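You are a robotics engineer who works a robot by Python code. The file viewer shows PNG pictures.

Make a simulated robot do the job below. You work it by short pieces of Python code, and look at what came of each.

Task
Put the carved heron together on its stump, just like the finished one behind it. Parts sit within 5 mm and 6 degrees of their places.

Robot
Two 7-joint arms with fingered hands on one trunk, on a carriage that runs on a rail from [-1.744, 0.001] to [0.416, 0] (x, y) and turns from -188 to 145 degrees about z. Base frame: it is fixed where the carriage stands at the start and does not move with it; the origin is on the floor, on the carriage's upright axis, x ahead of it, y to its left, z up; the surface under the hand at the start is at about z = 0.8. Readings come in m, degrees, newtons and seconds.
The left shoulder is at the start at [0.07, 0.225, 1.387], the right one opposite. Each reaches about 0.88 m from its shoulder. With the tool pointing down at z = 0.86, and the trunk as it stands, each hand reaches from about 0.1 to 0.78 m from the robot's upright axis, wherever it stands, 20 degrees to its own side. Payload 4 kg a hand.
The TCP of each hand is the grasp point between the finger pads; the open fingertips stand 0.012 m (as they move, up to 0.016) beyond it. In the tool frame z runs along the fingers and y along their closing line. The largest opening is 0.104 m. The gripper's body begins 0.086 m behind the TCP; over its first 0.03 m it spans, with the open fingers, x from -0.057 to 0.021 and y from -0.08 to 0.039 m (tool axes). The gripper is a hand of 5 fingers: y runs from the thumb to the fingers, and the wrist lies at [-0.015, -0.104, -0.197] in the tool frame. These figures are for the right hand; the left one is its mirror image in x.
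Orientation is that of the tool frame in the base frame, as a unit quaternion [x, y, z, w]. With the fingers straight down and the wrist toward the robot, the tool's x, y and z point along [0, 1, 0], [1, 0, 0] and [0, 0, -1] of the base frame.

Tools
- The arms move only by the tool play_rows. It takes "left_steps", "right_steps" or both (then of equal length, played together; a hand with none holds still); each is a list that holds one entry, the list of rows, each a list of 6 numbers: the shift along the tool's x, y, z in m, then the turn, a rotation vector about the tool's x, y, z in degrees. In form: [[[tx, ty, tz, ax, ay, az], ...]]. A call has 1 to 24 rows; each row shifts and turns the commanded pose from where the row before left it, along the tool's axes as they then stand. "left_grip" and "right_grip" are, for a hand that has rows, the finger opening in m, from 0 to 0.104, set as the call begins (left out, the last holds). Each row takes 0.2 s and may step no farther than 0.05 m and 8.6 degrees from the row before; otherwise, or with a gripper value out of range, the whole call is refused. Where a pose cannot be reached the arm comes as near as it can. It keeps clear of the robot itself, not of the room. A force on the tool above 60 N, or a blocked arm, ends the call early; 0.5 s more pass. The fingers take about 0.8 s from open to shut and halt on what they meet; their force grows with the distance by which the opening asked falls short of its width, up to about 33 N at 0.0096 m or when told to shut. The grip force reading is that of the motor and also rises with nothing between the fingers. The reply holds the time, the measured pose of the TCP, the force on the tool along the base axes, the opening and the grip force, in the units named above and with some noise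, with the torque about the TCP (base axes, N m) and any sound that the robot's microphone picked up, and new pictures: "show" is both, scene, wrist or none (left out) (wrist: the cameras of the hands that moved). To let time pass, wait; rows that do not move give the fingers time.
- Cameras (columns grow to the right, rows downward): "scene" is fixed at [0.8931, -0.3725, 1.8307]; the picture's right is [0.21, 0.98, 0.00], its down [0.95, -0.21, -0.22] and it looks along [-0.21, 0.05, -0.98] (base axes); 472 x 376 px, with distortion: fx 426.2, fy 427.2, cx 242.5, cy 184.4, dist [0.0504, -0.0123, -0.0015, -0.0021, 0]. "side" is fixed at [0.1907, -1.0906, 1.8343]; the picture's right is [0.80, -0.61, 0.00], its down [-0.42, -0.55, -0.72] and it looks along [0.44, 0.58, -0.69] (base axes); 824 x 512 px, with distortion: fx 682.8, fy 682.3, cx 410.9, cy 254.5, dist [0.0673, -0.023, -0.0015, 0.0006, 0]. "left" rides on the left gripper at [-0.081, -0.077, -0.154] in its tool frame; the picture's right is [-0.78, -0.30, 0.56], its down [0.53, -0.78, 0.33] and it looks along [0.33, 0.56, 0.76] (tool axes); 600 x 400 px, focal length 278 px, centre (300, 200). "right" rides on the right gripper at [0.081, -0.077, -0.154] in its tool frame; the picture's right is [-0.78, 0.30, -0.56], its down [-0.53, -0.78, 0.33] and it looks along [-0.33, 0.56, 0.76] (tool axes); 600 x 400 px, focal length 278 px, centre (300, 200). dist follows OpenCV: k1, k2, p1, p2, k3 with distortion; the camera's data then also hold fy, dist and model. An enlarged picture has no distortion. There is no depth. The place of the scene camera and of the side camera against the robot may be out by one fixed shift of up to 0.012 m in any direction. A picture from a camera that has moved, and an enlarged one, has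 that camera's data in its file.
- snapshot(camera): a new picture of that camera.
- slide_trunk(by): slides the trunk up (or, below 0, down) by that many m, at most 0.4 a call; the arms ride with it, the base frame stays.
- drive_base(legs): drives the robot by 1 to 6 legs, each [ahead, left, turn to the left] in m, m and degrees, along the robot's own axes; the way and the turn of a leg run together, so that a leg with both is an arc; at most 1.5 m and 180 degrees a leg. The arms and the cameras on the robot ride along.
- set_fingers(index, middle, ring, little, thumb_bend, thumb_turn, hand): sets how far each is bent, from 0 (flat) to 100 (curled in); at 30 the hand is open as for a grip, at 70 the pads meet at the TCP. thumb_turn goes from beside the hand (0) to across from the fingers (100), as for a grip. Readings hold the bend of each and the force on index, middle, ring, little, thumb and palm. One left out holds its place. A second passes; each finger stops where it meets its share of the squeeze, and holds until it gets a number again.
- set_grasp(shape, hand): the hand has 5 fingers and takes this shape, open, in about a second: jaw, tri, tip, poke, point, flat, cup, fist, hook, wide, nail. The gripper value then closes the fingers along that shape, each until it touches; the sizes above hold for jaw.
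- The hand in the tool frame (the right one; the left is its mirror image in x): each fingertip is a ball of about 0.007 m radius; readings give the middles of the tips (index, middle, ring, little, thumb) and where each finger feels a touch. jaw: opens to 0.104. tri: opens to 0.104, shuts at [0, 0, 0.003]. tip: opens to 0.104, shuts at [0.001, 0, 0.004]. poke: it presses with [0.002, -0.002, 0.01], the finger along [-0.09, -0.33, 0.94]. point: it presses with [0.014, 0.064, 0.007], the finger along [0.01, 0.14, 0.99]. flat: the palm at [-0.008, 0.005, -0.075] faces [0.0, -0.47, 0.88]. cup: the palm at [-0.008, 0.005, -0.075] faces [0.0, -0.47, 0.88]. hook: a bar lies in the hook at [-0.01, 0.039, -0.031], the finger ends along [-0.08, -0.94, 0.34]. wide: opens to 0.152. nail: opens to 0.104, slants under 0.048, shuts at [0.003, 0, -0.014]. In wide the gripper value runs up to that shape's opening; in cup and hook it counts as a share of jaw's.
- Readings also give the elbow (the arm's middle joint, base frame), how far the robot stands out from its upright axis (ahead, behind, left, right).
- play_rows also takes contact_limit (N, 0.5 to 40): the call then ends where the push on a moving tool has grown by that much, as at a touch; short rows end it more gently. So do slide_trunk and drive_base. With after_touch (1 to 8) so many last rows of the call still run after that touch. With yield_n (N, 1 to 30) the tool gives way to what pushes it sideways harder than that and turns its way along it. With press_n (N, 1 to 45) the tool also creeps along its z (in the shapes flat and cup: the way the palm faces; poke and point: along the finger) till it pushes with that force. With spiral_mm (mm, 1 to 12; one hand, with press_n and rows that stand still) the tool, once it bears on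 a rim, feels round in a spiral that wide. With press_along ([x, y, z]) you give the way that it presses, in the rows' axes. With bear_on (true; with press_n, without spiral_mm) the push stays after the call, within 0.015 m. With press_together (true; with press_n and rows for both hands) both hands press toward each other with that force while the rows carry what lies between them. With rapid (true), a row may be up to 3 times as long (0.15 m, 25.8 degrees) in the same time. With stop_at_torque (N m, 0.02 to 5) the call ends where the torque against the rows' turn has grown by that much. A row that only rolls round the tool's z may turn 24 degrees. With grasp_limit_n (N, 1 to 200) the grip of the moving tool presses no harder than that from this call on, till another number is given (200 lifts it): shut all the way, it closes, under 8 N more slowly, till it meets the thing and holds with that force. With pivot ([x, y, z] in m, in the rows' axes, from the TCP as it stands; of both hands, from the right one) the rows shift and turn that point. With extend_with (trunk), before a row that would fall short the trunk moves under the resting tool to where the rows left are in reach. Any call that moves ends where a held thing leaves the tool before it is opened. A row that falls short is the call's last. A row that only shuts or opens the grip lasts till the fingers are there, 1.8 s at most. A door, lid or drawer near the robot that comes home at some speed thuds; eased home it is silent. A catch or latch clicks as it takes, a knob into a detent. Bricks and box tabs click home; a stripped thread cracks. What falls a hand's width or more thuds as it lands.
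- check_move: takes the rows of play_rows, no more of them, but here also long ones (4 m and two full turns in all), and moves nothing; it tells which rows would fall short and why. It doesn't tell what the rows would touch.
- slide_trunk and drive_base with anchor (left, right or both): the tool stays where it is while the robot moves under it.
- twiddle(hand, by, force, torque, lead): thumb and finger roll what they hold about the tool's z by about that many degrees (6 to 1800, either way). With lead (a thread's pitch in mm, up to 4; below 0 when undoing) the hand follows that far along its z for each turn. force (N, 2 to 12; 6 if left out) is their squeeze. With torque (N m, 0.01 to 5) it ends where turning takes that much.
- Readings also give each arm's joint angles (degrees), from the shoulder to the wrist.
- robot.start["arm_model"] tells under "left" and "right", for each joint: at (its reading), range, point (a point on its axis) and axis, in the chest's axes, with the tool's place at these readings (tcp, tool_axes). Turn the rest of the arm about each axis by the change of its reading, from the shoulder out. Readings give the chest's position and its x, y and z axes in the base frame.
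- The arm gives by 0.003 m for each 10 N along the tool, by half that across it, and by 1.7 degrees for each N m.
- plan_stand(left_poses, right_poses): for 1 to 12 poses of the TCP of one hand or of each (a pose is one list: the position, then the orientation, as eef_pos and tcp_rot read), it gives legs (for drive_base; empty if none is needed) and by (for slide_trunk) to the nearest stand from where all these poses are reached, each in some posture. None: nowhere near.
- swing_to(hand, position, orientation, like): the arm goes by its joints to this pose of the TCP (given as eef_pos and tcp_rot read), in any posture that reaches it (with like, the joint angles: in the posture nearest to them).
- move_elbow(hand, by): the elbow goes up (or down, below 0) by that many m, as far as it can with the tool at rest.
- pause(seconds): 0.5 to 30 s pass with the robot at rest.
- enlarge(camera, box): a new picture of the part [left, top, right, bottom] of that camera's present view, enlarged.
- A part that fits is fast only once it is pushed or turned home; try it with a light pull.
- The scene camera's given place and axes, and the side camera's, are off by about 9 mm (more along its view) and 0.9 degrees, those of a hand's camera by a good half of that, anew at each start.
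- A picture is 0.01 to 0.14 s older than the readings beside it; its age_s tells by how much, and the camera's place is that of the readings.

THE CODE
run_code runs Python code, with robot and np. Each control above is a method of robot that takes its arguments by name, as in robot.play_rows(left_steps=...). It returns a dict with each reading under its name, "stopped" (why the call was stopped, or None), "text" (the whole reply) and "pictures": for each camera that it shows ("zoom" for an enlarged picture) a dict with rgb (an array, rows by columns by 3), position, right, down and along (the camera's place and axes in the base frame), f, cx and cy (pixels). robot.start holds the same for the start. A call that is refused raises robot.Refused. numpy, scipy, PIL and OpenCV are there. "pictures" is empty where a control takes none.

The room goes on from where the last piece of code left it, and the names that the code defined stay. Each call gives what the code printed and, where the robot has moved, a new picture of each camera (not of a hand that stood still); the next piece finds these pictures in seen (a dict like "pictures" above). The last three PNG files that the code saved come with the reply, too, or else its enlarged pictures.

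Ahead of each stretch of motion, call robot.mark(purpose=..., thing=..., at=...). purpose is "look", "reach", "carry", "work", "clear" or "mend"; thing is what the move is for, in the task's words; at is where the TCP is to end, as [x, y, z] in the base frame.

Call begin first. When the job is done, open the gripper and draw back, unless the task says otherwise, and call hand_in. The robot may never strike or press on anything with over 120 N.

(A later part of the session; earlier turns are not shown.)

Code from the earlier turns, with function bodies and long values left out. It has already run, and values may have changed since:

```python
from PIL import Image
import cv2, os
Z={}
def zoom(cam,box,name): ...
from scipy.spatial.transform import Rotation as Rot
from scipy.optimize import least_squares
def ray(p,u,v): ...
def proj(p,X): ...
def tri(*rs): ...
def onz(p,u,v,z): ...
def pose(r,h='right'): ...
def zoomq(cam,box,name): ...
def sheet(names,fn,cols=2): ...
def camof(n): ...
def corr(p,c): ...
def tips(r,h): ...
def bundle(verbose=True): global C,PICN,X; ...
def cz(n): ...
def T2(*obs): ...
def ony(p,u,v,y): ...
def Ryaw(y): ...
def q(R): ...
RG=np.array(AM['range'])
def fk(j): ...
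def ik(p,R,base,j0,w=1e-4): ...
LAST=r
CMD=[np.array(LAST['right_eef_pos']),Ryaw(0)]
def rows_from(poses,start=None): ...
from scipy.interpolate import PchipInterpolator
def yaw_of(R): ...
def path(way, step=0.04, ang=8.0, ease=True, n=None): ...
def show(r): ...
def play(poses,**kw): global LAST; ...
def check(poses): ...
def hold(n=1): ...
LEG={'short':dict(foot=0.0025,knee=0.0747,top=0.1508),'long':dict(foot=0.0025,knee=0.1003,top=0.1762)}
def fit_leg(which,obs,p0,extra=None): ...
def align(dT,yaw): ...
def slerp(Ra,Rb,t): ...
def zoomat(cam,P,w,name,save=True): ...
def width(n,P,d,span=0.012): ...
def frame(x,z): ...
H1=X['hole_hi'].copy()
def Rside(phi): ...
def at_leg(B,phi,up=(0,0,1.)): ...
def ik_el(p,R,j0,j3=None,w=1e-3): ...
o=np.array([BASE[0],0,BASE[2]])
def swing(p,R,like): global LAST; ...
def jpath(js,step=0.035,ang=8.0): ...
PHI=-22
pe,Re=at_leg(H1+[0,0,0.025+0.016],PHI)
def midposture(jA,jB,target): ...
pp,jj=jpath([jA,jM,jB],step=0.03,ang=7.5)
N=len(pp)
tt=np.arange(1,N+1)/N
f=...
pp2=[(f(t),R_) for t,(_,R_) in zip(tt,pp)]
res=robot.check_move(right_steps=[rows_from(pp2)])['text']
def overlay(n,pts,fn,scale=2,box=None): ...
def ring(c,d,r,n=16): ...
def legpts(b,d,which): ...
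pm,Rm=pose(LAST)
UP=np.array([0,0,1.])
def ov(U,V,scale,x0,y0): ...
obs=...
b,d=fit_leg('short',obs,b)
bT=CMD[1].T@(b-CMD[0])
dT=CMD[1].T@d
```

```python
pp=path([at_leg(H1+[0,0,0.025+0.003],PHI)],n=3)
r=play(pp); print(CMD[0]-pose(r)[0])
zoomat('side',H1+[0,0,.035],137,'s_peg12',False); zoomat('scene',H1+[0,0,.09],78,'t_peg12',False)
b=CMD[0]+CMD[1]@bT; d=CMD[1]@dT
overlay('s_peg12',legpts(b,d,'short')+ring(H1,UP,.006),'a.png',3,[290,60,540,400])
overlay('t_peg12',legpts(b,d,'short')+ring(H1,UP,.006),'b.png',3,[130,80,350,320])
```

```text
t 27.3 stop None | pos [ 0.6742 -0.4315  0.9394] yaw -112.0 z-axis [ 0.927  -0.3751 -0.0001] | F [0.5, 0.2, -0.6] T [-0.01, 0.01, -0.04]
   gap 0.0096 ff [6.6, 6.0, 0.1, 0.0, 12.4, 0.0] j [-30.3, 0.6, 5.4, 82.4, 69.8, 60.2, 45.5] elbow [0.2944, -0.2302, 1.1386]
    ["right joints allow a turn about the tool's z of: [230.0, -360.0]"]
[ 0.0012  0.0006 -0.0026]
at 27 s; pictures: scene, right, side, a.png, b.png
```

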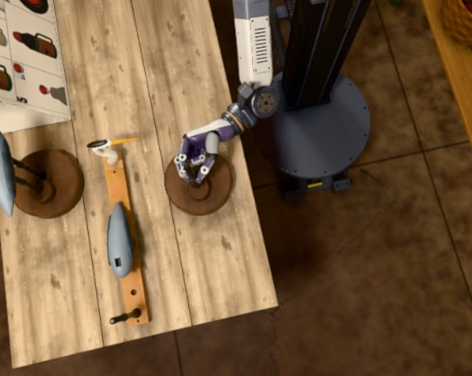

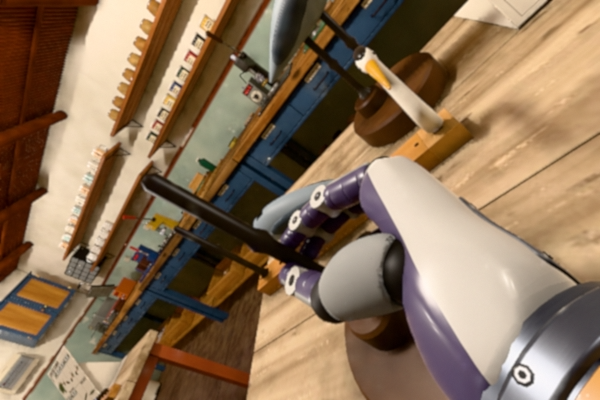

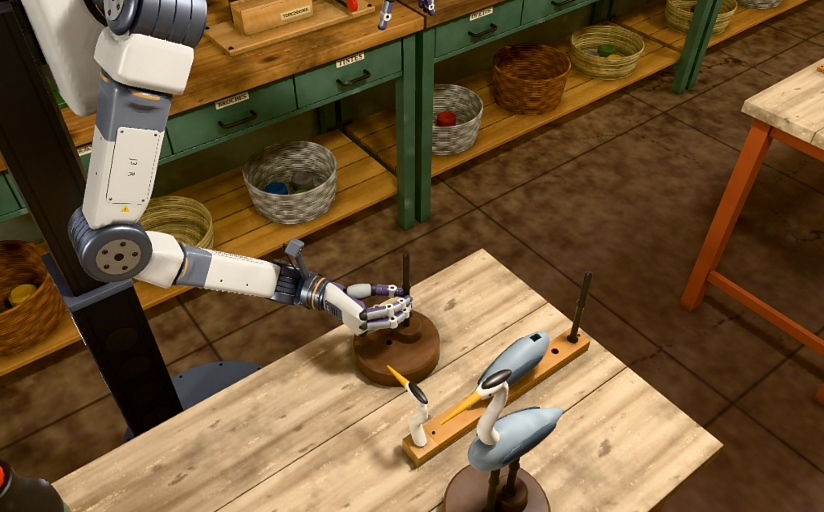

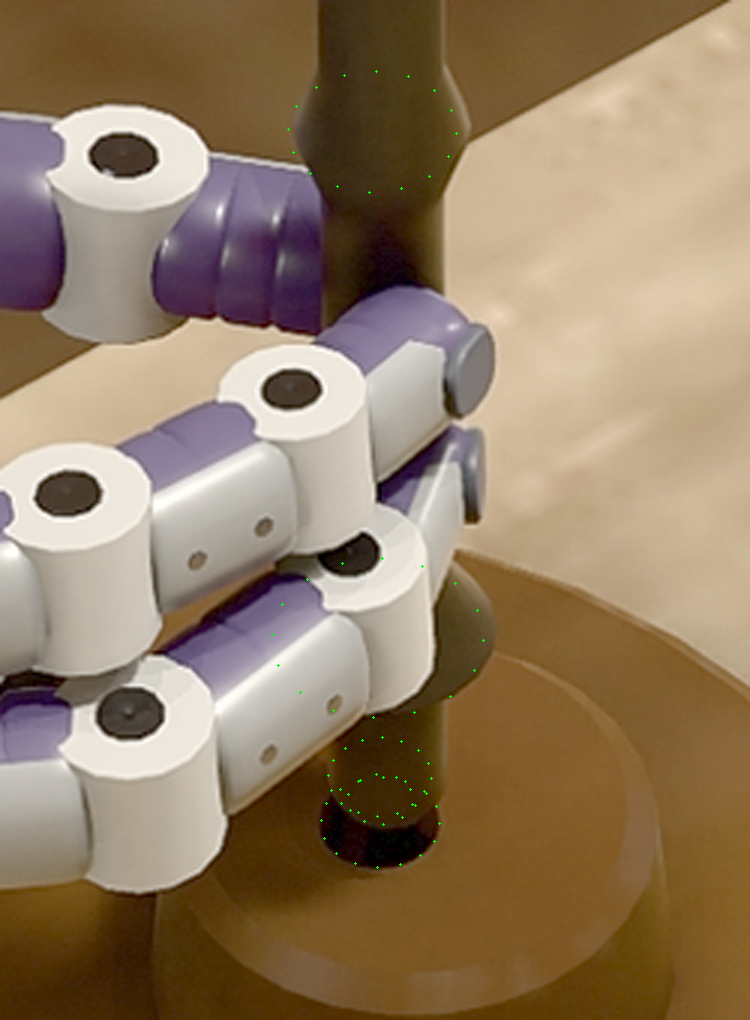

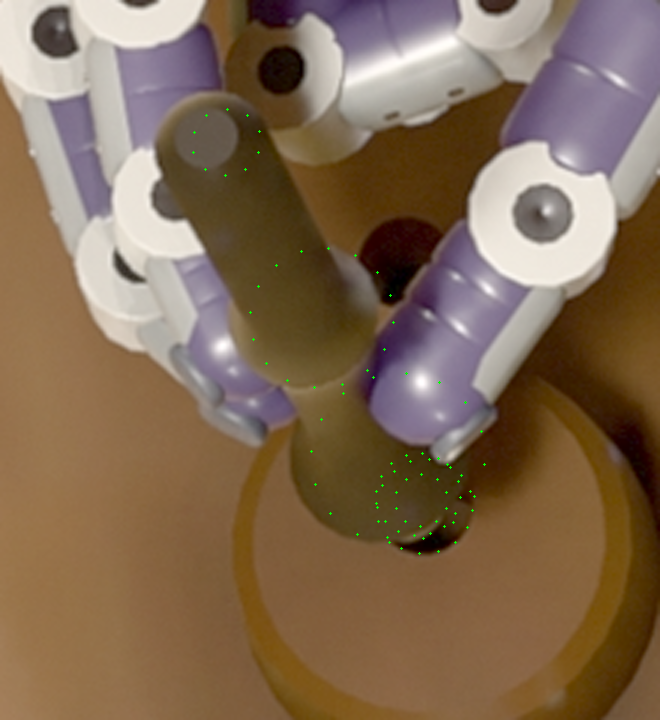

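```python
obs=[('s_peg12','knee',*ov(383,130,3,290,60),.0006),('s_peg12','foot',*ov(388,634,3,290,60),.0005),('s_peg12',-.022,*ov(388,780,3,290,60),.0004),
('t_peg12','top',*ov(206,138,3,130,80),.0003),('t_peg12','knee',*ov(304,316,3,130,80),.0005),('t_peg12','foot',*ov(380,454,3,130,80),.0005)]
b,d=fit_leg('short',obs,b)
print('foot - hole',b-H1,'tip - hole',b-.025*d-H1)
bT=CMD[1].T@(b-CMD[0]); dT=CMD[1].T@d; print(bT,dT)
robot.mark(purpose='work',thing='short leg into the knob of the stump',at=at_leg(H1,PHI)[0].tolist())
r=play([at_leg(H1+[0,0,z],PHI) for z in [0.0275,0.0255,0.023,0.020,0.016,0.012,0.008,0.004,0.001]],contact_limit=5)
print(r['right_fingertips'],r.get('right_touch'),at_leg(H1,PHI)[0]-pose(r)[0])
zoomat('side',H1+[0,0,.035],137,'s_peg13',False); zoomat('scene',H1+[0,0,.09],78,'t_peg13',False)
overlay('s_peg13',legpts(H1,UP,'short'),'a.png',3,[290,60,540,400])
overlay('t_peg13',legpts(H1,UP,'short'),'b.png',3,[130,80,350,320])
```

```text
base [ 0.6764 -0.4341  0.8962] lean deg [-0.0019  0.0186] res [-0.2 -0.4 -0.2  0.1  0.1  0.2 -0.   0.1 -0.2 -0.3  0.2  0.3] sd [0.2795 0.3255 0.5003 0.1815 0.1773]
foot - hole [-0.0002 -0.0018  0.0301] tip - hole [-0.0002 -0.0018  0.0051]
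[-0.0405  0.0041  0.0018] [ 0.9993 -0.0372  0.0067]
t 28.9 stop stopped in row 5 (right hand): the force on the tool changed by as much as was asked; the commanded pose now lies on the row's line, as far along as the tool got | pos [ 0.6738 -0.4308  0.9315] yaw -112.1 z-axis [ 0.9265 -0.3762  0.0021] | F [-0.7, 0.6, 1.3] T [0.04, 0.0, -0.01]
   gap 0.0094 ff [6.4, 5.4, 0.0, 0.0, 11.9, 0.1] j [-29.4, 5.4, -0.8, 79.7, 75.2, 66.0, 45.5] elbow [0.2966, -0.2547, 1.1381]
    ["right joints allow a turn about the tool's z of: [240.0, -360.0]", "stopped in row 5 (right hand): the force on the tool changed by as much as was asked; the commanded pose now lies on the row's line, as far along as the tool got"]
[[0.0083, 0.0109, 0.0031], [-0.0077, 0.0104, 0.0028], [-0.0252, -0.0039, -0.0655], [-0.0374, -0.0053, -0.0707], [0.001, -0.0111, 0.0031]] [[0.0093, 0.006, 0.0031], [-0.0081, 0.0058, 0.0034], None, None, [0.0011, -0.0054, 0.0031]] [ 0.0018  0.0017 -0.0248]
at 29 s; pictures: scene, right, side, a.png, b.png
```

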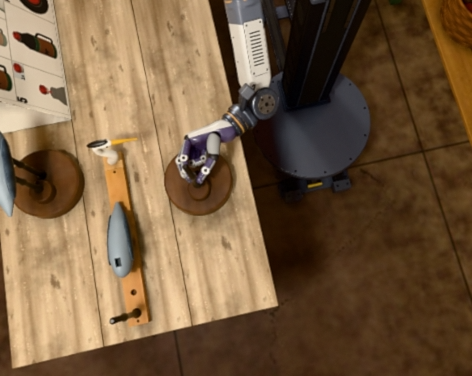

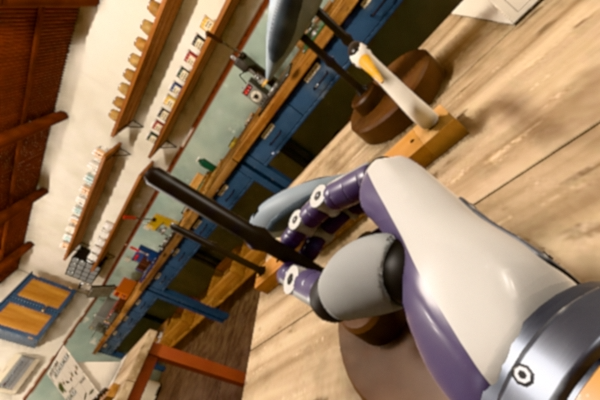

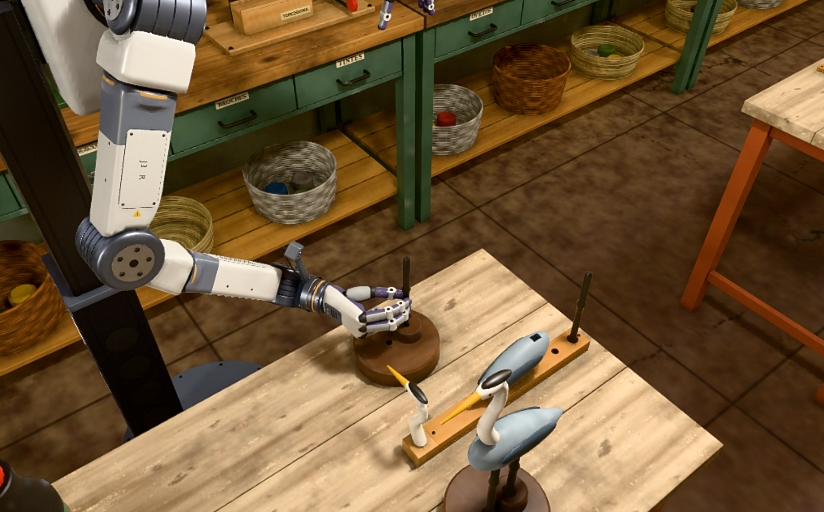

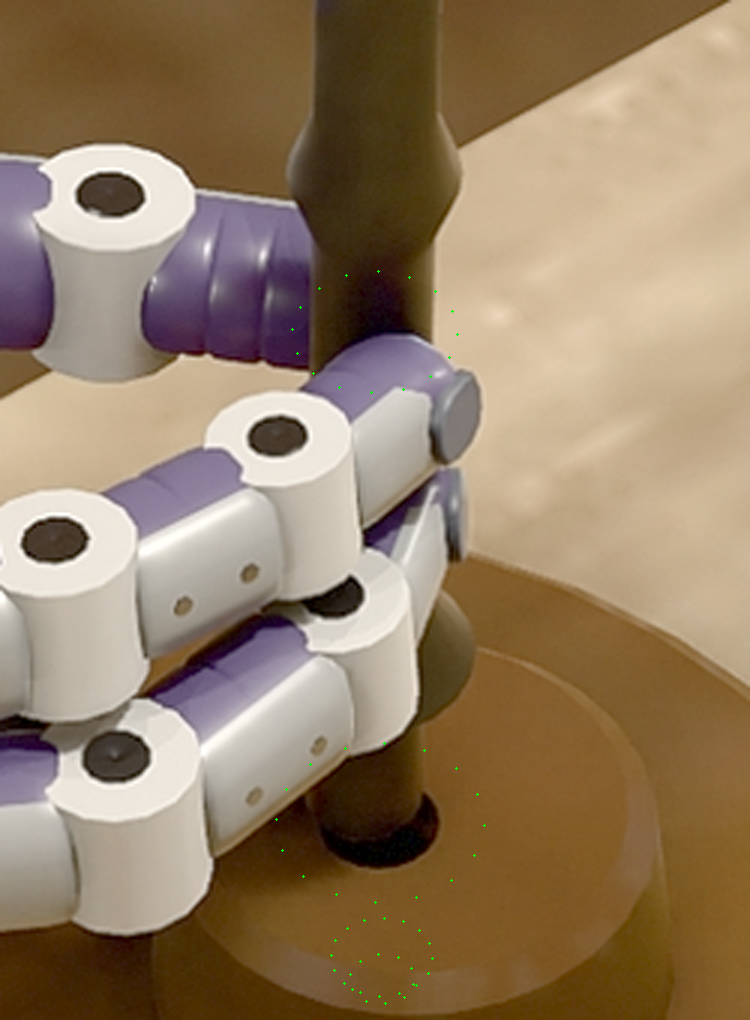

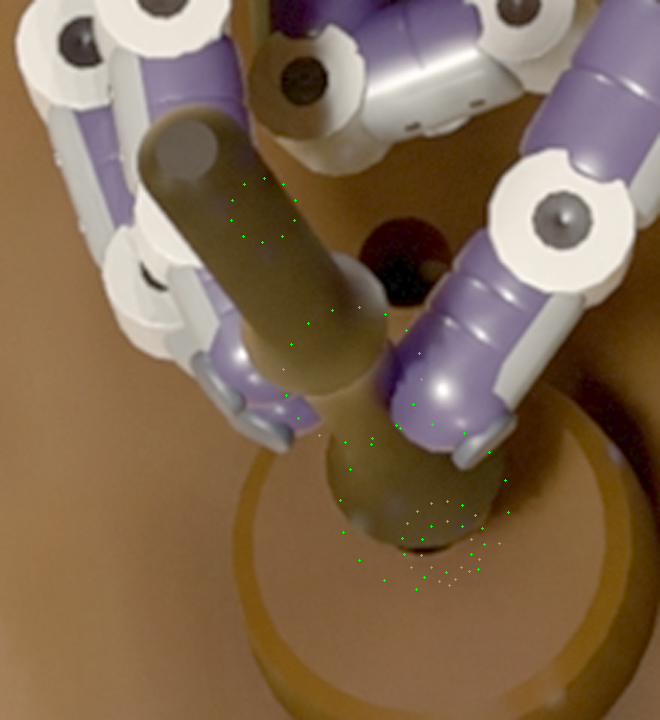

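```python
obs=[('s_peg13','knee',*ov(374,172,3,290,60),.0006),('s_peg13','foot',*ov(368,656,3,290,60),.0005),('s_peg13',-.022,*ov(364,796,3,290,60),.0004),
('t_peg13','top',*ov(186,150,3,130,80),.0003),('t_peg13','knee',*ov(316,323,3,130,80),.0005),('t_peg13','foot',*ov(415,459,3,130,80),.0005)]
b,d=fit_leg('short',obs,b)
print('foot - hole',b-H1,'tip - hole',b-.025*d-H1)
print(CMD[1].T@(b-CMD[0]),CMD[1].T@d)
def play(poses,**kw):
    global LAST
    rows=rows_from(poses); import re
    for i in range(0,len(rows),24):
        prev=[(CMD[0].copy(),CMD[1].copy())]+list(poses[i:i+24])
        r=robot.play_rows(right_steps=[rows[i:i+24]],**kw); LAST=r
        if r['stopped']:
            m=re.search(r'row (\d+)',r['stopped'])
            if m and "row's line" in r['stopped']:
                k=int(m.group(1)); a,b_=np.array(prev[k-1][0]),np.array(prev[k][0]); u=b_-a
                t=((pose(r)[0]-a)@u)/max(u@u,1e-12)
                CMD[0],CMD[1]=a+t*u,prev[k][1] if u@u<1e-12 else slerp(prev[k-1][1],prev[k][1],np.clip(t,0,1))
            else: CMD[0],CMD[1]=pose(r)
            break
        CMD[0],CMD[1]=np.array(prev[-1][0],float),prev[-1][1]
    show(r); return r
```

```text
base [ 0.6763 -0.4306  0.8899] lean deg [-0.4051 -2.3654] res [ 0.1  0.2 -0.3  0.1 -0.  -0.3  0.2  0.1 -0.6 -0.2  0.   0.3] sd [0.2789 0.3254 0.5014 0.1823 0.1783]
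foot - hole [-0.0002  0.0017  0.0238] tip - hole [-0.0001  0.0027 -0.0012]
[-0.0416  0.0002  0.0022] [0.9999 0.0073 0.0111]
at 29 s; pictures: none, as the robot has not moved
```

```python
bT=CMD[1].T@(b-CMD[0]); dT=CMD[1].T@d
r=play(path([at_leg(H1+[0,0,0.0255],PHI)],n=2)+[at_leg(H1+[0,0,0.0245],PHI)])
print(r['right_fingertips'])
def look_leg(tag,H,b,d,which='short'):
    zoomat('side',H+[0,0,.035],137,'s_peg'+tag,False); zoomat('scene',H+[0,0,.09],78,'t_peg'+tag,False)
    overlay('s_peg'+tag,legpts(b,d,which)+ring(H,UP,.006),'a.png',3,[290,60,540,400])
    overlay('t_peg'+tag,legpts(b,d,which)+ring(H,UP,.006),'b.png',3,[130,80,350,320])
look_leg('14',H1,CMD[0]+CMD[1]@bT,CMD[1]@dT)
```

```text
t 29.9 stop None | pos [ 0.6745 -0.431   0.9317] yaw -111.7 z-axis [ 0.9292 -0.3694  0.0113] | F [0.5, -0.2, 0.0] T [-0.05, -0.02, -0.03]
   gap 0.0094 ff [6.0, 5.9, 0.0, 0.1, 11.7, 0.0] j [-28.8, 9.1, -5.5, 78.4, 78.3, 70.7, 44.6] elbow [0.3019, -0.2795, 1.1372]
    ["right joints allow a turn about the tool's z of: [240.0, -290.0]"]
[[0.0083, 0.0109, 0.0031], [-0.0077, 0.0104, 0.0028], [-0.0252, -0.0039, -0.0655], [-0.0374, -0.0053, -0.0707], [0.001, -0.0111, 0.0031]]
at 30 s; pictures: scene, side, a.png, b.png
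```

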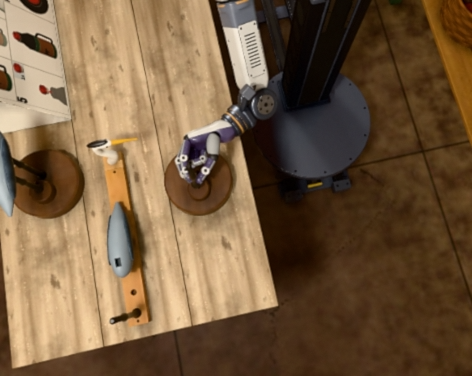

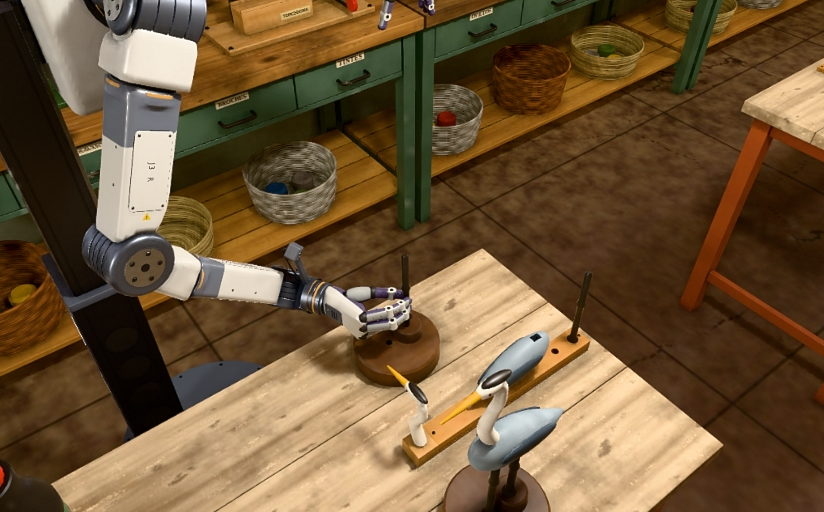

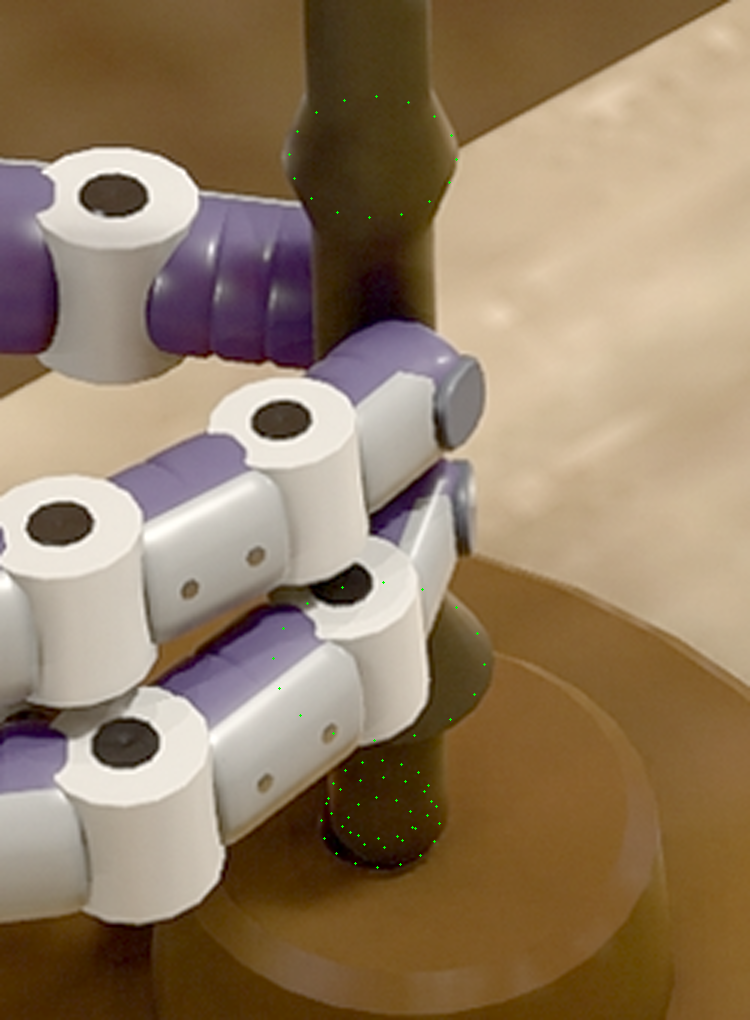

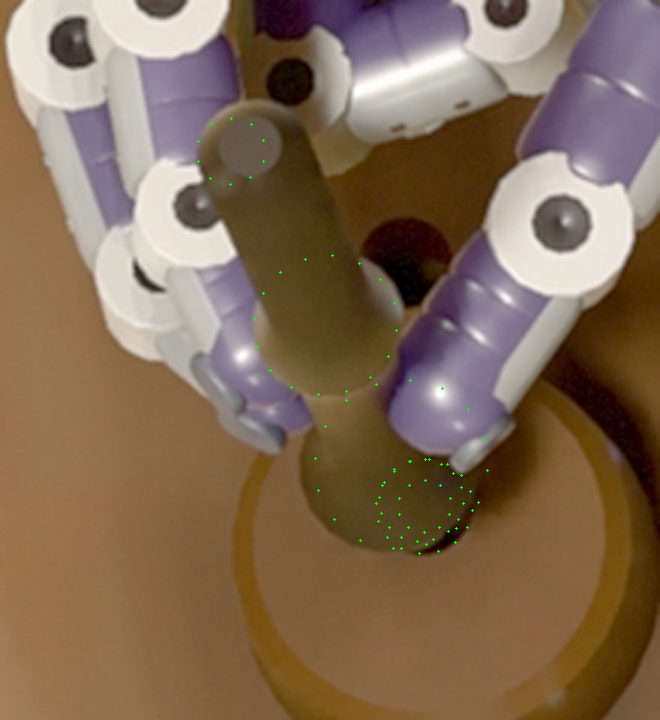

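```python
def fit_ov(tag,which,sk,sf,sp,tt,tk,tf,b0):
    obs=[]
    for n,k,uv,sg in [('s','knee',sk,.0006),('s','foot',sf,.0005),('s',-.022,sp,.0004),('t','top',tt,.0003),('t','knee',tk,.0005),('t','foot',tf,.0005)]:
        if uv is not None: obs.append((n+'_peg'+tag,k,*ov(*uv,3,*((290,60) if n=='s' else (130,80))),sg))
    return fit_leg(which,obs,b0)
b,d=fit_ov('14','short',(371,158),(387,660),(387,813),(251,146),(329,322),(388,464),b)
print('foot - hole',b-H1,'tip - hole',b-.025*d-H1,'grip - hole',b+.043*d-H1)
```

```text
base [ 0.6765 -0.4335  0.8912] lean deg [0.0876 1.3002] res [-0.2 -1.2 -0.5  1.   0.5  0.  -0.2 -0.  -0.2  0.1  0.5 -0. ] sd [0.2795 0.3261 0.5032 0.1811 0.177 ]
foot - hole [-0.0001 -0.0013  0.0251] tip - hole [-0.0002 -0.0018  0.0001] grip - hole [-0.0001 -0.0003  0.0681]
at 30 s; pictures: none, as the robot has not moved
```

```python
pm,Rm=pose(LAST); print('measured x axis',Rm[:,0],'cmd',CMD[1][:,0],'leg in measured tool',Rm.T@d)
p0=CMD[0].copy(); Rn=Rot.from_rotvec([np.radians(0.5),0,0]).as_matrix()@CMD[1]
r=play([(p0+[0,0.0003,-z],Rn) for z in [0.001,0.003,0.006,0.010,0.014,0.018,0.022,0.0255]],contact_limit=6)
print(r['right_fingertips'],r.get('right_touch'),CMD[0]-p0)
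look_leg('15',H1,H1,UP)
```

```text
measured x axis [-0.0081  0.0102  0.9999] cmd [-0.0075  0.011   0.9999] leg in measured tool [ 0.9999 -0.0152  0.0044]
t 31.9 stop None | pos [ 0.6747 -0.4314  0.9084] yaw -111.6 z-axis [ 0.9297 -0.3682  0.0122] | F [-0.1, -0.6, 0.5] T [-0.01, 0.0, 0.0]
   gap 0.0094 ff [5.9, 5.6, 0.1, 0.1, 11.8, 0.0] j [-25.3, 12.9, -12.5, 71.8, 83.3, 76.0, 47.9] elbow [0.3213, -0.2963, 1.1345]
    ["right joints allow a turn about the tool's z of: [240.0, -280.0]"]
[[0.0083, 0.0109, 0.0031], [-0.0077, 0.0104, 0.0028], [-0.0252, -0.0039, -0.0655], [-0.0374, -0.0053, -0.0707], [0.001, -0.0111, 0.0031]] [[0.0082, 0.006, 0.0027], [-0.0085, 0.0057, 0.0028], None, None, [0.0016, -0.006, 0.0032]] [ 0.      0.0003 -0.0255]
at 32 s; pictures: scene, right, side, a.png, b.png
```

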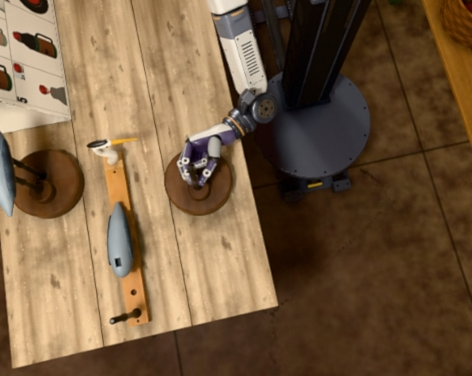

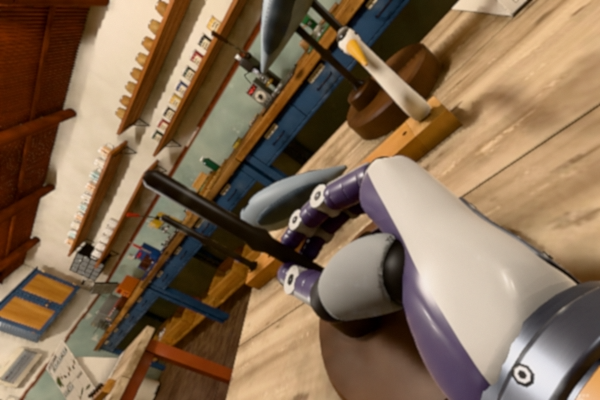

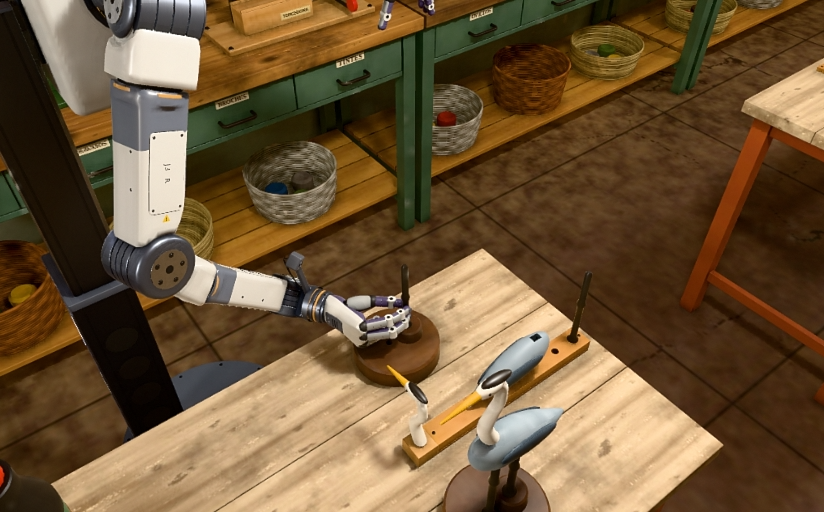

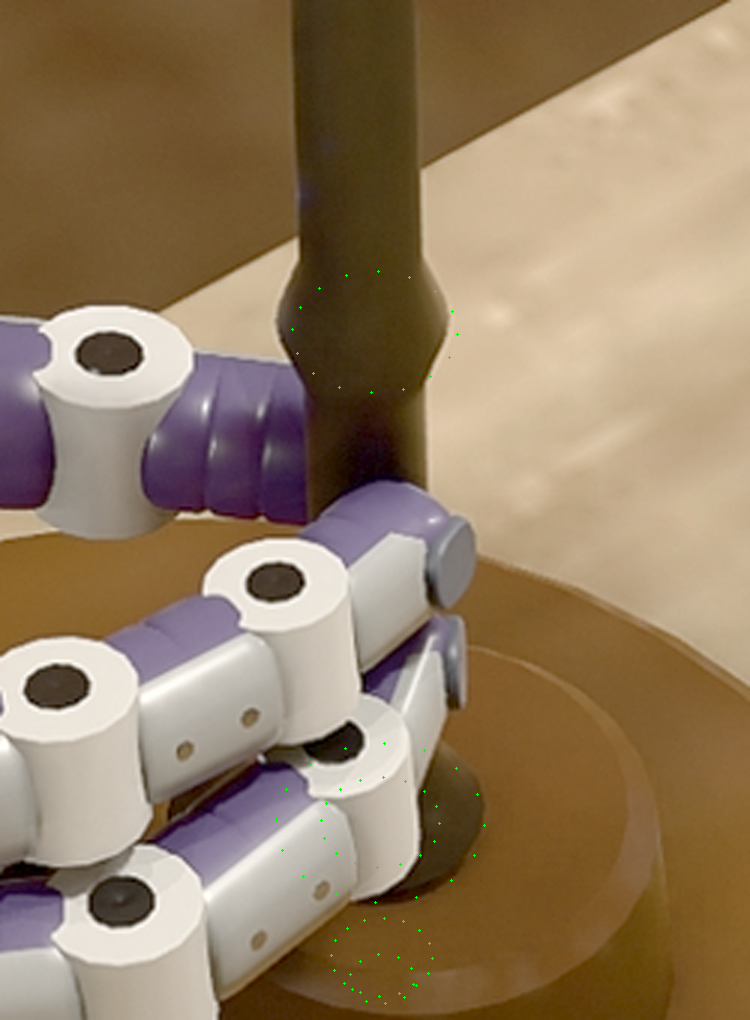

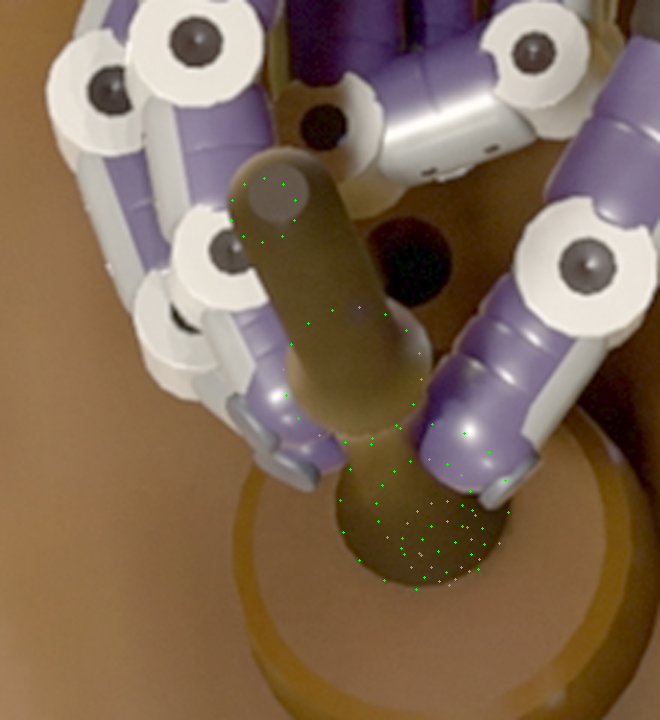

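```python
p0=CMD[0].copy(); Rn=CMD[1]
r=play([(p0+[0.0003,-0.0002,-z],Rn) for z in [0.0015,0.003,0.0045,0.006]],contact_limit=4)
print(r['right_fingertips'],r.get('right_touch'),CMD[0]-p0)
look_leg('16',H1,H1,UP)
```

```text
t 33.2 stop stopped in row 4 (right hand): the force on the tool changed by as much as was asked; the commanded pose now lies on the row's line, as far along as the tool got | pos [ 0.6739 -0.4302  0.9073] yaw -111.6 z-axis [ 0.9297 -0.3682  0.0122] | F [-0.7, 0.1, 2.4] T [0.01, 0.02, -0.01]
   gap 0.0092 ff [6.4, 5.7, 0.0, 0.0, 11.9, 0.0] j [-25.0, 12.7, -12.5, 71.3, 83.2, 76.0, 48.2] elbow [0.3226, -0.2957, 1.1342]
    ["right joints allow a turn about the tool's z of: [240.0, -280.0]", "stopped in row 4 (right hand): the force on the tool changed by as much as was asked; the commanded pose now lies on the row's line, as far along as the tool got"]
[[0.0083, 0.0109, 0.0031], [-0.0077, 0.0104, 0.0028], [-0.0252, -0.0039, -0.0655], [-0.0374, -0.0053, -0.0707], [0.001, -0.0111, 0.0031]] [[0.0093, 0.0058, 0.0032], [-0.008, 0.006, 0.0037], None, None, [0.0004, -0.0065, 0.0027]] [ 0.0003 -0.0002  0.0006]
at 33 s; pictures: scene, side, a.png, b.png
```

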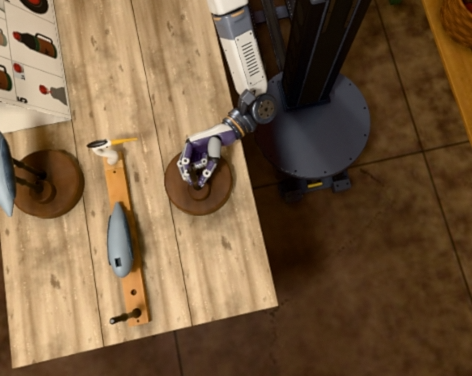

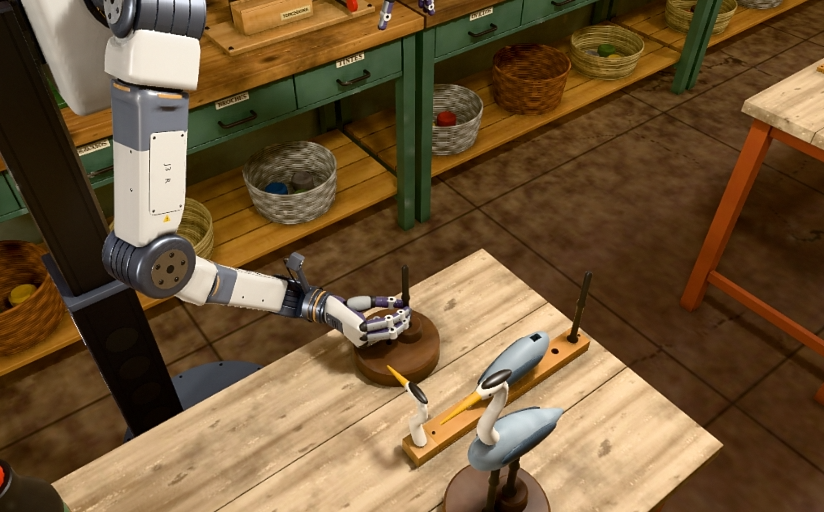

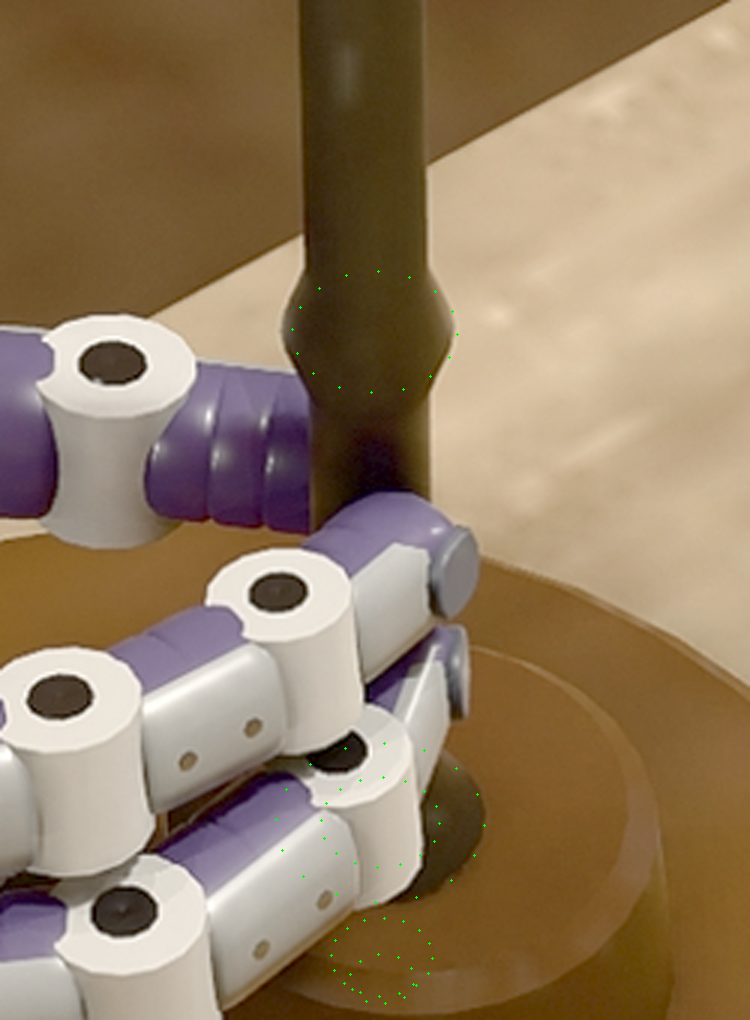

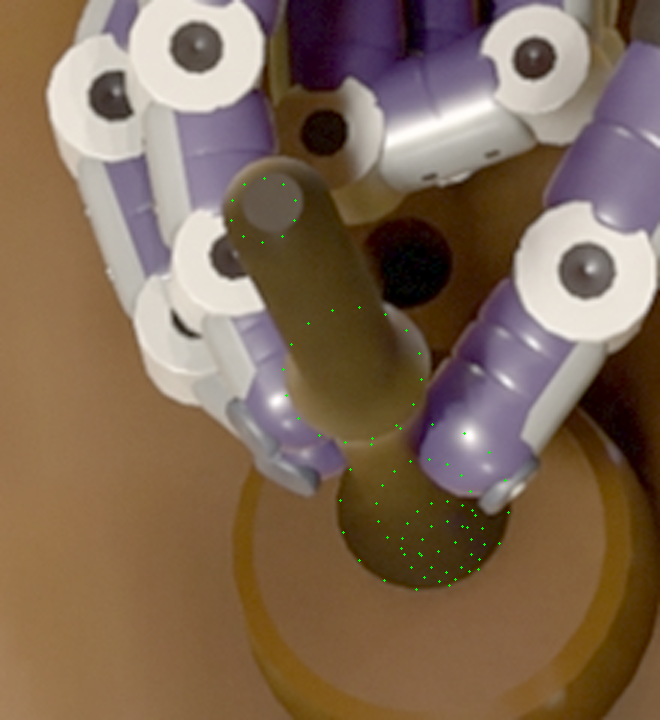

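```python
def hand_spheres(gap=0.04):
    h=gap/2+0.007
    S=[((0.009,h,0.004),.008),((-0.009,h,0.004),.008),((0,-h,0.003),.008),((0.01,h+.014,-0.008),.009),((-0.01,h+.014,-0.008),.009),
       ((0.012,.5*h+.038,-0.03),.01),((-0.01,.5*h+.038,-0.03),.01),((0.012,0.035,-0.075),.013),((-0.045,0.03,-0.07),.013),
       ((-0.028,0.025,-0.03),.011),((-0.045,0.02,-0.04),.011),((-0.028,0,-0.035),.011),((-0.045,0,-0.05),.011),
       ((0,-h-.012,-0.02),.011),((0,-.5*h-.032,-0.05),.012),((0,-0.045,-0.08),.016),
       ((-0.017,0.0,-0.105),.035),((-0.015,-0.04,-0.125),.04),((-0.015,-0.075,-0.16),.042),((-0.015,-0.104,-0.197),.055),((0.087,-0.088,-0.169),.028)]
    return np.array([s[0] for s in S]),np.array([s[1] for s in S])
OBS={'short':([H1[0],H1[1],.866],[H1[0],H1[1],1.01],.008),'long':([.9185,-.6204,.83],[.9185,-.6204,1.0],.008),
 'body':([.70,-.62,.862],[.82,-.62,.892],.027),'neck':([.564,-.62,.83],[.564,-.62,.95],.014),'head':([.564,-.63,.95],[.564,-.535,.938],.01),
 'model':([.53,-.78,1.04],[.68,-.78,1.01],.03),'mneck':([.547,-.78,1.05],[.555,-.78,1.18],.016),'mhead':([.468,-.78,1.174],[.565,-.78,1.182],.012),
 'knob':([H1[0],H1[1],.835],[H1[0],H1[1],.84],.03)}
def segd(P,a,b):
    a=np.array(a);b=np.array(b);u=b-a;t=np.clip((P-a)@u/(u@u),0,1);return np.linalg.norm(P-a-t[:,None]*u,axis=1)
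def clearance(poses,gap=.04,js=None,skip=(),extra=None):
    S,rr=hand_spheres(gap); out={}
    if extra is not None: S=np.vstack([S,extra[0]]); rr=np.r_[rr,extra[1]]
    for i,(p_,R_) in enumerate(poses):
        P=S@R_.T+p_; r_=rr
        if js is not None:
            pts=fk(js[i])[2]+o; fa=[pts[3]+(pts[5]-pts[3])*t for t in np.linspace(0,1,8)]
            P=np.vstack([P,fa]); r_=np.r_[rr,[.07]+[.048]*7]
        for k,(a,b_,ro) in OBS.items():
            if k in skip: continue
            d_=segd(P,a,b_)-r_-ro; m=int(np.argmin(d_))
            if k not in out or d_[m]<out[k][0]: out[k]=(round(float(d_[m]),3),i,m)
    print({k:v for k,v in out.items() if v[0]<0.06})
YL=-82; RL=Ryaw(YL); OFF=np.array([0,0.002,0])
g2=np.array([.9185,-.6204,0.955])-RL@OFF
p0,Rs=CMD[0].copy(),CMD[1].copy(); j0=np.array(LAST['right_joint angles'])
back=[(p0-Rs[:,2]*a+[0,0,z],Rs) for a,z in [(0.008,0.001),(0.022,0.006),(0.038,0.02),(0.048,0.045)]]
jA,e,_=ik_el(*back[-1],j0,-12)
pB=g2+[0,0,0.085]; jB,e2,_=ik_el(pB,RL,[25,24,15,70,-15,-75,52],10)
print(jA.round(),jB.round(),e,e2)
jM=midposture(jA,jB,np.array([0.79,-0.38,1.10]))
sv=[CMD[0],CMD[1]]; 
pp,jj=jpath([jA,jM,jB],step=0.04,ang=8); pp[-1]=(pB,RL)
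for (p_,R_),j in list(zip(pp,jj)): print(p_.round(3),j.round())
clearance(back+pp,js=[jA]*4+jj)
```

```text
[-36.  13. -12.  86.  83.  78.  43.] [ 26.  31.  10.  68. -10. -83.  61.] 2.7898923832910365e-10 1.6798031844542376e-09
[ 0.655 -0.417  0.979] [-36.  13.  -9.  90.  80.  73.  44.]
[ 0.68  -0.421  1.01 ] [-37.  13.  -5.  95.  77.  68.  44.]
[ 0.7   -0.424  1.04 ] [-37.  13.  -2.  99.  74.  62.  45.]
[ 0.721 -0.425  1.074] [-37.  13.   2. 103.  70.  56.  46.]
[ 0.741 -0.423  1.108] [-38.  13.   6. 107.  66.  48.  46.]
[ 0.758 -0.417  1.137] [-38.  13.  10. 111.  61.  40.  47.]
[ 0.772 -0.409  1.154] [-38.  14.  14. 114.  56.  30.  48.]
[ 0.782 -0.4    1.157] [-38.  14.  17. 116.  51.  22.  49.]
[ 0.789 -0.393  1.148] [-38.  14.  19. 118.  46.  14.  50.]
[ 0.792 -0.387  1.13 ] [-38.  14.  20. 118.  42.   6.  51.]
[ 0.791 -0.382  1.107] [-38.  15.  20. 119.  38.  -1.  52.]
[ 0.789 -0.378  1.08 ] [-38.  15.  20. 118.  34.  -8.  53.]
[ 0.791 -0.381  1.052] [-36.  16.  20. 117.  29. -15.  53.]
[ 0.799 -0.393  1.026] [-33.  17.  20. 115.  25. -23.  54.]
[ 0.813 -0.415  1.002] [-27.  18.  20. 111.  20. -32.  55.]
[ 0.833 -0.443  0.985] [-20.  20.  19. 106.  15. -41.  56.]
[ 0.853 -0.472  0.977] [-13.  22.  19. 101.  10. -48.  57.]
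[ 0.874 -0.504  0.977] [ -6.  23.  17.  95.   6. -56.  58.]
[ 0.893 -0.537  0.985] [  3.  25.  16.  89.   2. -63.  59.]
[ 0.907 -0.567  0.999] [ 11.  27.  14.  82.  -2. -70.  60.]
[ 0.916 -0.596  1.019] [ 19.  29.  12.  75.  -6. -77.  60.]
[ 0.918 -0.618  1.04 ] [ 26.  31.  10.  68. -10. -83.  61.]
{'short': (-0.007, 6, 10), 'long': (-0.003, 23, 4), 'knob': (0.017, 0, 10)}
at 33 s; pictures: none, as the robot has not moved
```

```python
def track(poses,j0):
    j=np.array(j0,float); out=[]
    for p_,R_ in poses:
        jp=j.copy()
        def f(x):
            a,B,_=fk(x); return np.r_[a+o-p_,0.2*Rot.from_matrix(B@R_.T).as_rotvec(),2e-5*(x-jp)]
        j=least_squares(f,np.clip(jp,RG[:,0]+.5,RG[:,1]-.5),bounds=(RG[:,0],RG[:,1])).x; out.append(j)
    return out
N=len(pp); tt=np.arange(1,N+1)/N
f=PchipInterpolator([0,.18,.33,.5,.78,1],np.array([back[-1][0],[0.655,-0.385,1.055],[0.705,-0.375,1.105],[0.785,-0.385,1.115],[0.885,-0.53,1.095],pB]))
pp2=back+[(f(t),R_) for t,(_,R_) in zip(tt,pp)]
jj2=track(pp2,j0)
for (p_,R_),j in list(zip(pp2,jj2))[::2]: print(p_.round(3),j.round(),(fk(j)[2][3]+o).round(2))
clearance(pp2,js=jj2)
rw=np.array(rows_from(pp2)); print(len(rw),np.linalg.norm(rw[:,:3],axis=1).max(),np.linalg.norm(rw[:,3:],axis=1).max())
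print(robot.check_move(right_steps=[rows_from(pp2[2:3]+pp2[3:])])['text'])
```

```text
[ 0.667 -0.428  0.908] [-26.  12. -12.  72.  83.  77.  48.] [ 0.32 -0.29  1.14]
[ 0.639 -0.416  0.927] [-32.  12. -13.  79.  83.  78.  46.] [ 0.29 -0.29  1.15]
[ 0.633 -0.404  0.983] [-39.  15. -13.  92.  81.  78.  44.] [ 0.25 -0.31  1.17]
[ 0.647 -0.39   1.035] [-42.  20. -14. 100.  77.  77.  46.] [ 0.24 -0.33  1.19]
[ 0.667 -0.381  1.075] [-44.  27. -14. 104.  72.  75.  47.] [ 0.25 -0.37  1.21]
[ 0.7   -0.375  1.103] [-46.  36. -12. 109.  71.  67.  41.] [ 0.26 -0.42  1.24]
[ 0.742 -0.378  1.112] [-48.  45.  -7. 115.  80.  54.  30.] [ 0.28 -0.46  1.27]
[ 0.785 -0.385  1.115] [-49.  56.  -1. 120. 103.  43.  12.] [ 0.31 -0.51  1.3 ]
[ 0.823 -0.416  1.112] [-54.  75.   7. 121. 133.  40.  -2.] [ 0.39 -0.55  1.38]
[ 0.857 -0.473  1.105] [-66.  85.  26. 114. 164.  34. -23.] [ 0.43 -0.56  1.42]
[ 0.883 -0.527  1.096] [-55. 138. -19. 105. 164.  37.  34.] [ 0.66 -0.46  1.57]
[ 0.901 -0.566  1.08 ] [-62. 147. -23.  93. 164.  20.  49.] [ 0.7  -0.42  1.56]
[ 0.914 -0.602  1.055] [-66. 136.  -0.  81.  70. -31. 134.] [ 0.68 -0.46  1.52]
{'short': (0.011, 0, 1), 'long': (0.029, 25, 0), 'knob': (0.017, 0, 10)}
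26 0.034244204982599565 8.179998367390414
every row is in reach
right fingertips at the last pose, as now bent (base frame): [[0.929, -0.626, 1.037], [0.912, -0.629, 1.037], [0.893, -0.616, 1.106], [0.881, -0.617, 1.11], [0.918, -0.606, 1.037]]
at 33 s; pictures: scene, side
```

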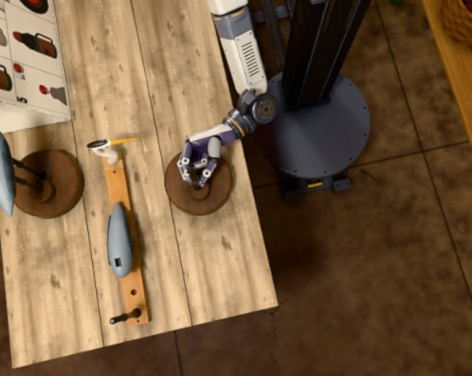

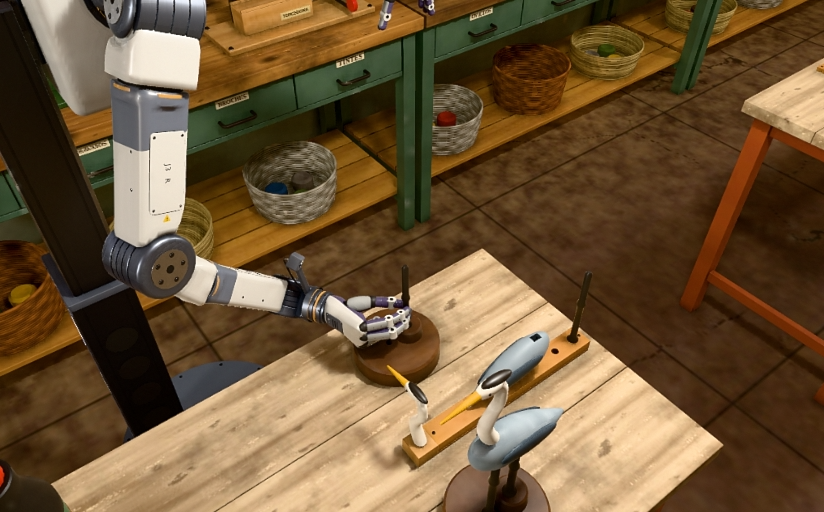

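```python
def wrist_path(jA,jB,fpos,N,wt=lambda t:t):
    out=[];js=[];j=jA.copy()
    for t in np.arange(1,N+1)/N:
        jl=jA+(jB-jA)*wt(t)
        def f_(x):
            k=jl.copy();k[[0,1,3]]=x; return fk(k)[0]+o-fpos(t)
        x=least_squares(f_,j[[0,1,3]]).x; j=jl.copy(); j[[0,1,3]]=x
        a,B,_=fk(j);U,_,Vt=np.linalg.svd(B); out.append((a+o,U@Vt)); js.append(j.copy())
    return out,js
jB,e2,_=ik_el(pB,RL,[25,24,15,70,-15,-75,52],5)
f=PchipInterpolator([0,.2,.36,.55,.8,1],np.array([back[-1][0],[0.66,-0.38,1.06],[0.735,-0.365,1.10],[0.825,-0.40,1.10],[0.90,-0.535,1.085],pB]))
pp,jj=wrist_path(jA,jB,f,20); pp[-1]=(pB,RL)
pp2=back+pp
for (p_,R_),j in list(zip(pp,jj))[1::2]: print(p_.round(3),j.round(),(fk(j)[2][3]+o).round(2))
jj2=track(pp2,j0); print([j.round().tolist() for j in jj2[5::4]],jj2[-1].round())
clearance(pp2[3:],js=[jA]+jj)
rw=np.array(rows_from(pp2)); print(len(rw),np.linalg.norm(rw[:,:3],axis=1).max(),np.linalg.norm(rw[:,3:],axis=1).max())
print(robot.check_move(right_steps=[rows_from(pp2)])['text'])
```

```text
[ 0.639 -0.394  1.015] [-52.  30. -10. 102.  74.  62.  45.] [ 0.23 -0.39  1.24]
[ 0.677 -0.362  1.03 ] [-61.  69.  -9. 107.  65.  46.  47.] [ 0.35 -0.54  1.36]
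[ 0.739 -0.34   1.044] [-54.  89.  -7. 108.  56.  29.  50.] [ 0.45 -0.56  1.42]
[ 0.785 -0.345  1.067] [-48. 110.  -5. 111.  48.  13.  52.] [ 0.54 -0.55  1.5 ]
[ 0.818 -0.378  1.086] [-44. 119.  -3. 114.  39.  -3.  54.] [ 0.57 -0.52  1.55]
[ 0.844 -0.419  1.099] [-46. 131.  -2. 115.  30. -19.  56.] [ 0.62 -0.48  1.58]
[ 0.878 -0.477  1.094] [-56. 139.  -0. 110.  21. -35.  58.] [ 0.67 -0.45  1.57]
[ 0.9   -0.535  1.085] [-67. 141.   2. 103.  12. -51.  60.] [ 0.7  -0.44  1.53]
[ 0.913 -0.579  1.068] [-83. 142.   3.  93.   4. -68.  62.] [ 0.72 -0.43  1.46]
[ 0.918 -0.618  1.04 ] [-107.  145.    5.   68.   -5.  -84.   65.] [ 0.71 -0.42  1.34]
[[-51.0, 34.0, -14.0, 102.0, 78.0, 66.0, 44.0], [-52.0, 89.0, -9.0, 108.0, 57.0, 30.0, 49.0], [-44.0, 118.0, -3.0, 114.0, 49.0, -3.0, 44.0], [-57.0, 130.0, 8.0, 110.0, 27.0, -39.0, 43.0], [-66.0, 131.0, -0.0, 102.0, -3.0, -55.0, 55.0]] [-66. 136.   0.  79.  79. -33. 127.]
{'short': (-0.005, 4, 10), 'long': (0.029, 20, 0)}
24 0.035523359673527204 146.00210855142012
right hand would fall short: row 21, 22, 23, 24 (row 21: joint 1 at its end (1 is at the shoulder); short by 0.027 m and 9.0 degrees; another posture of the arm reaches the last pose; with extend_with the robot looks for a place from which the rows are in reach)
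right fingertips at the last pose, as now bent (base frame): [[0.929, -0.626, 1.037], [0.913, -0.629, 1.037], [0.894, -0.616, 1.106], [0.882, -0.617, 1.111], [0.918, -0.606, 1.037]]
at 33 s; pictures: scene, side
```

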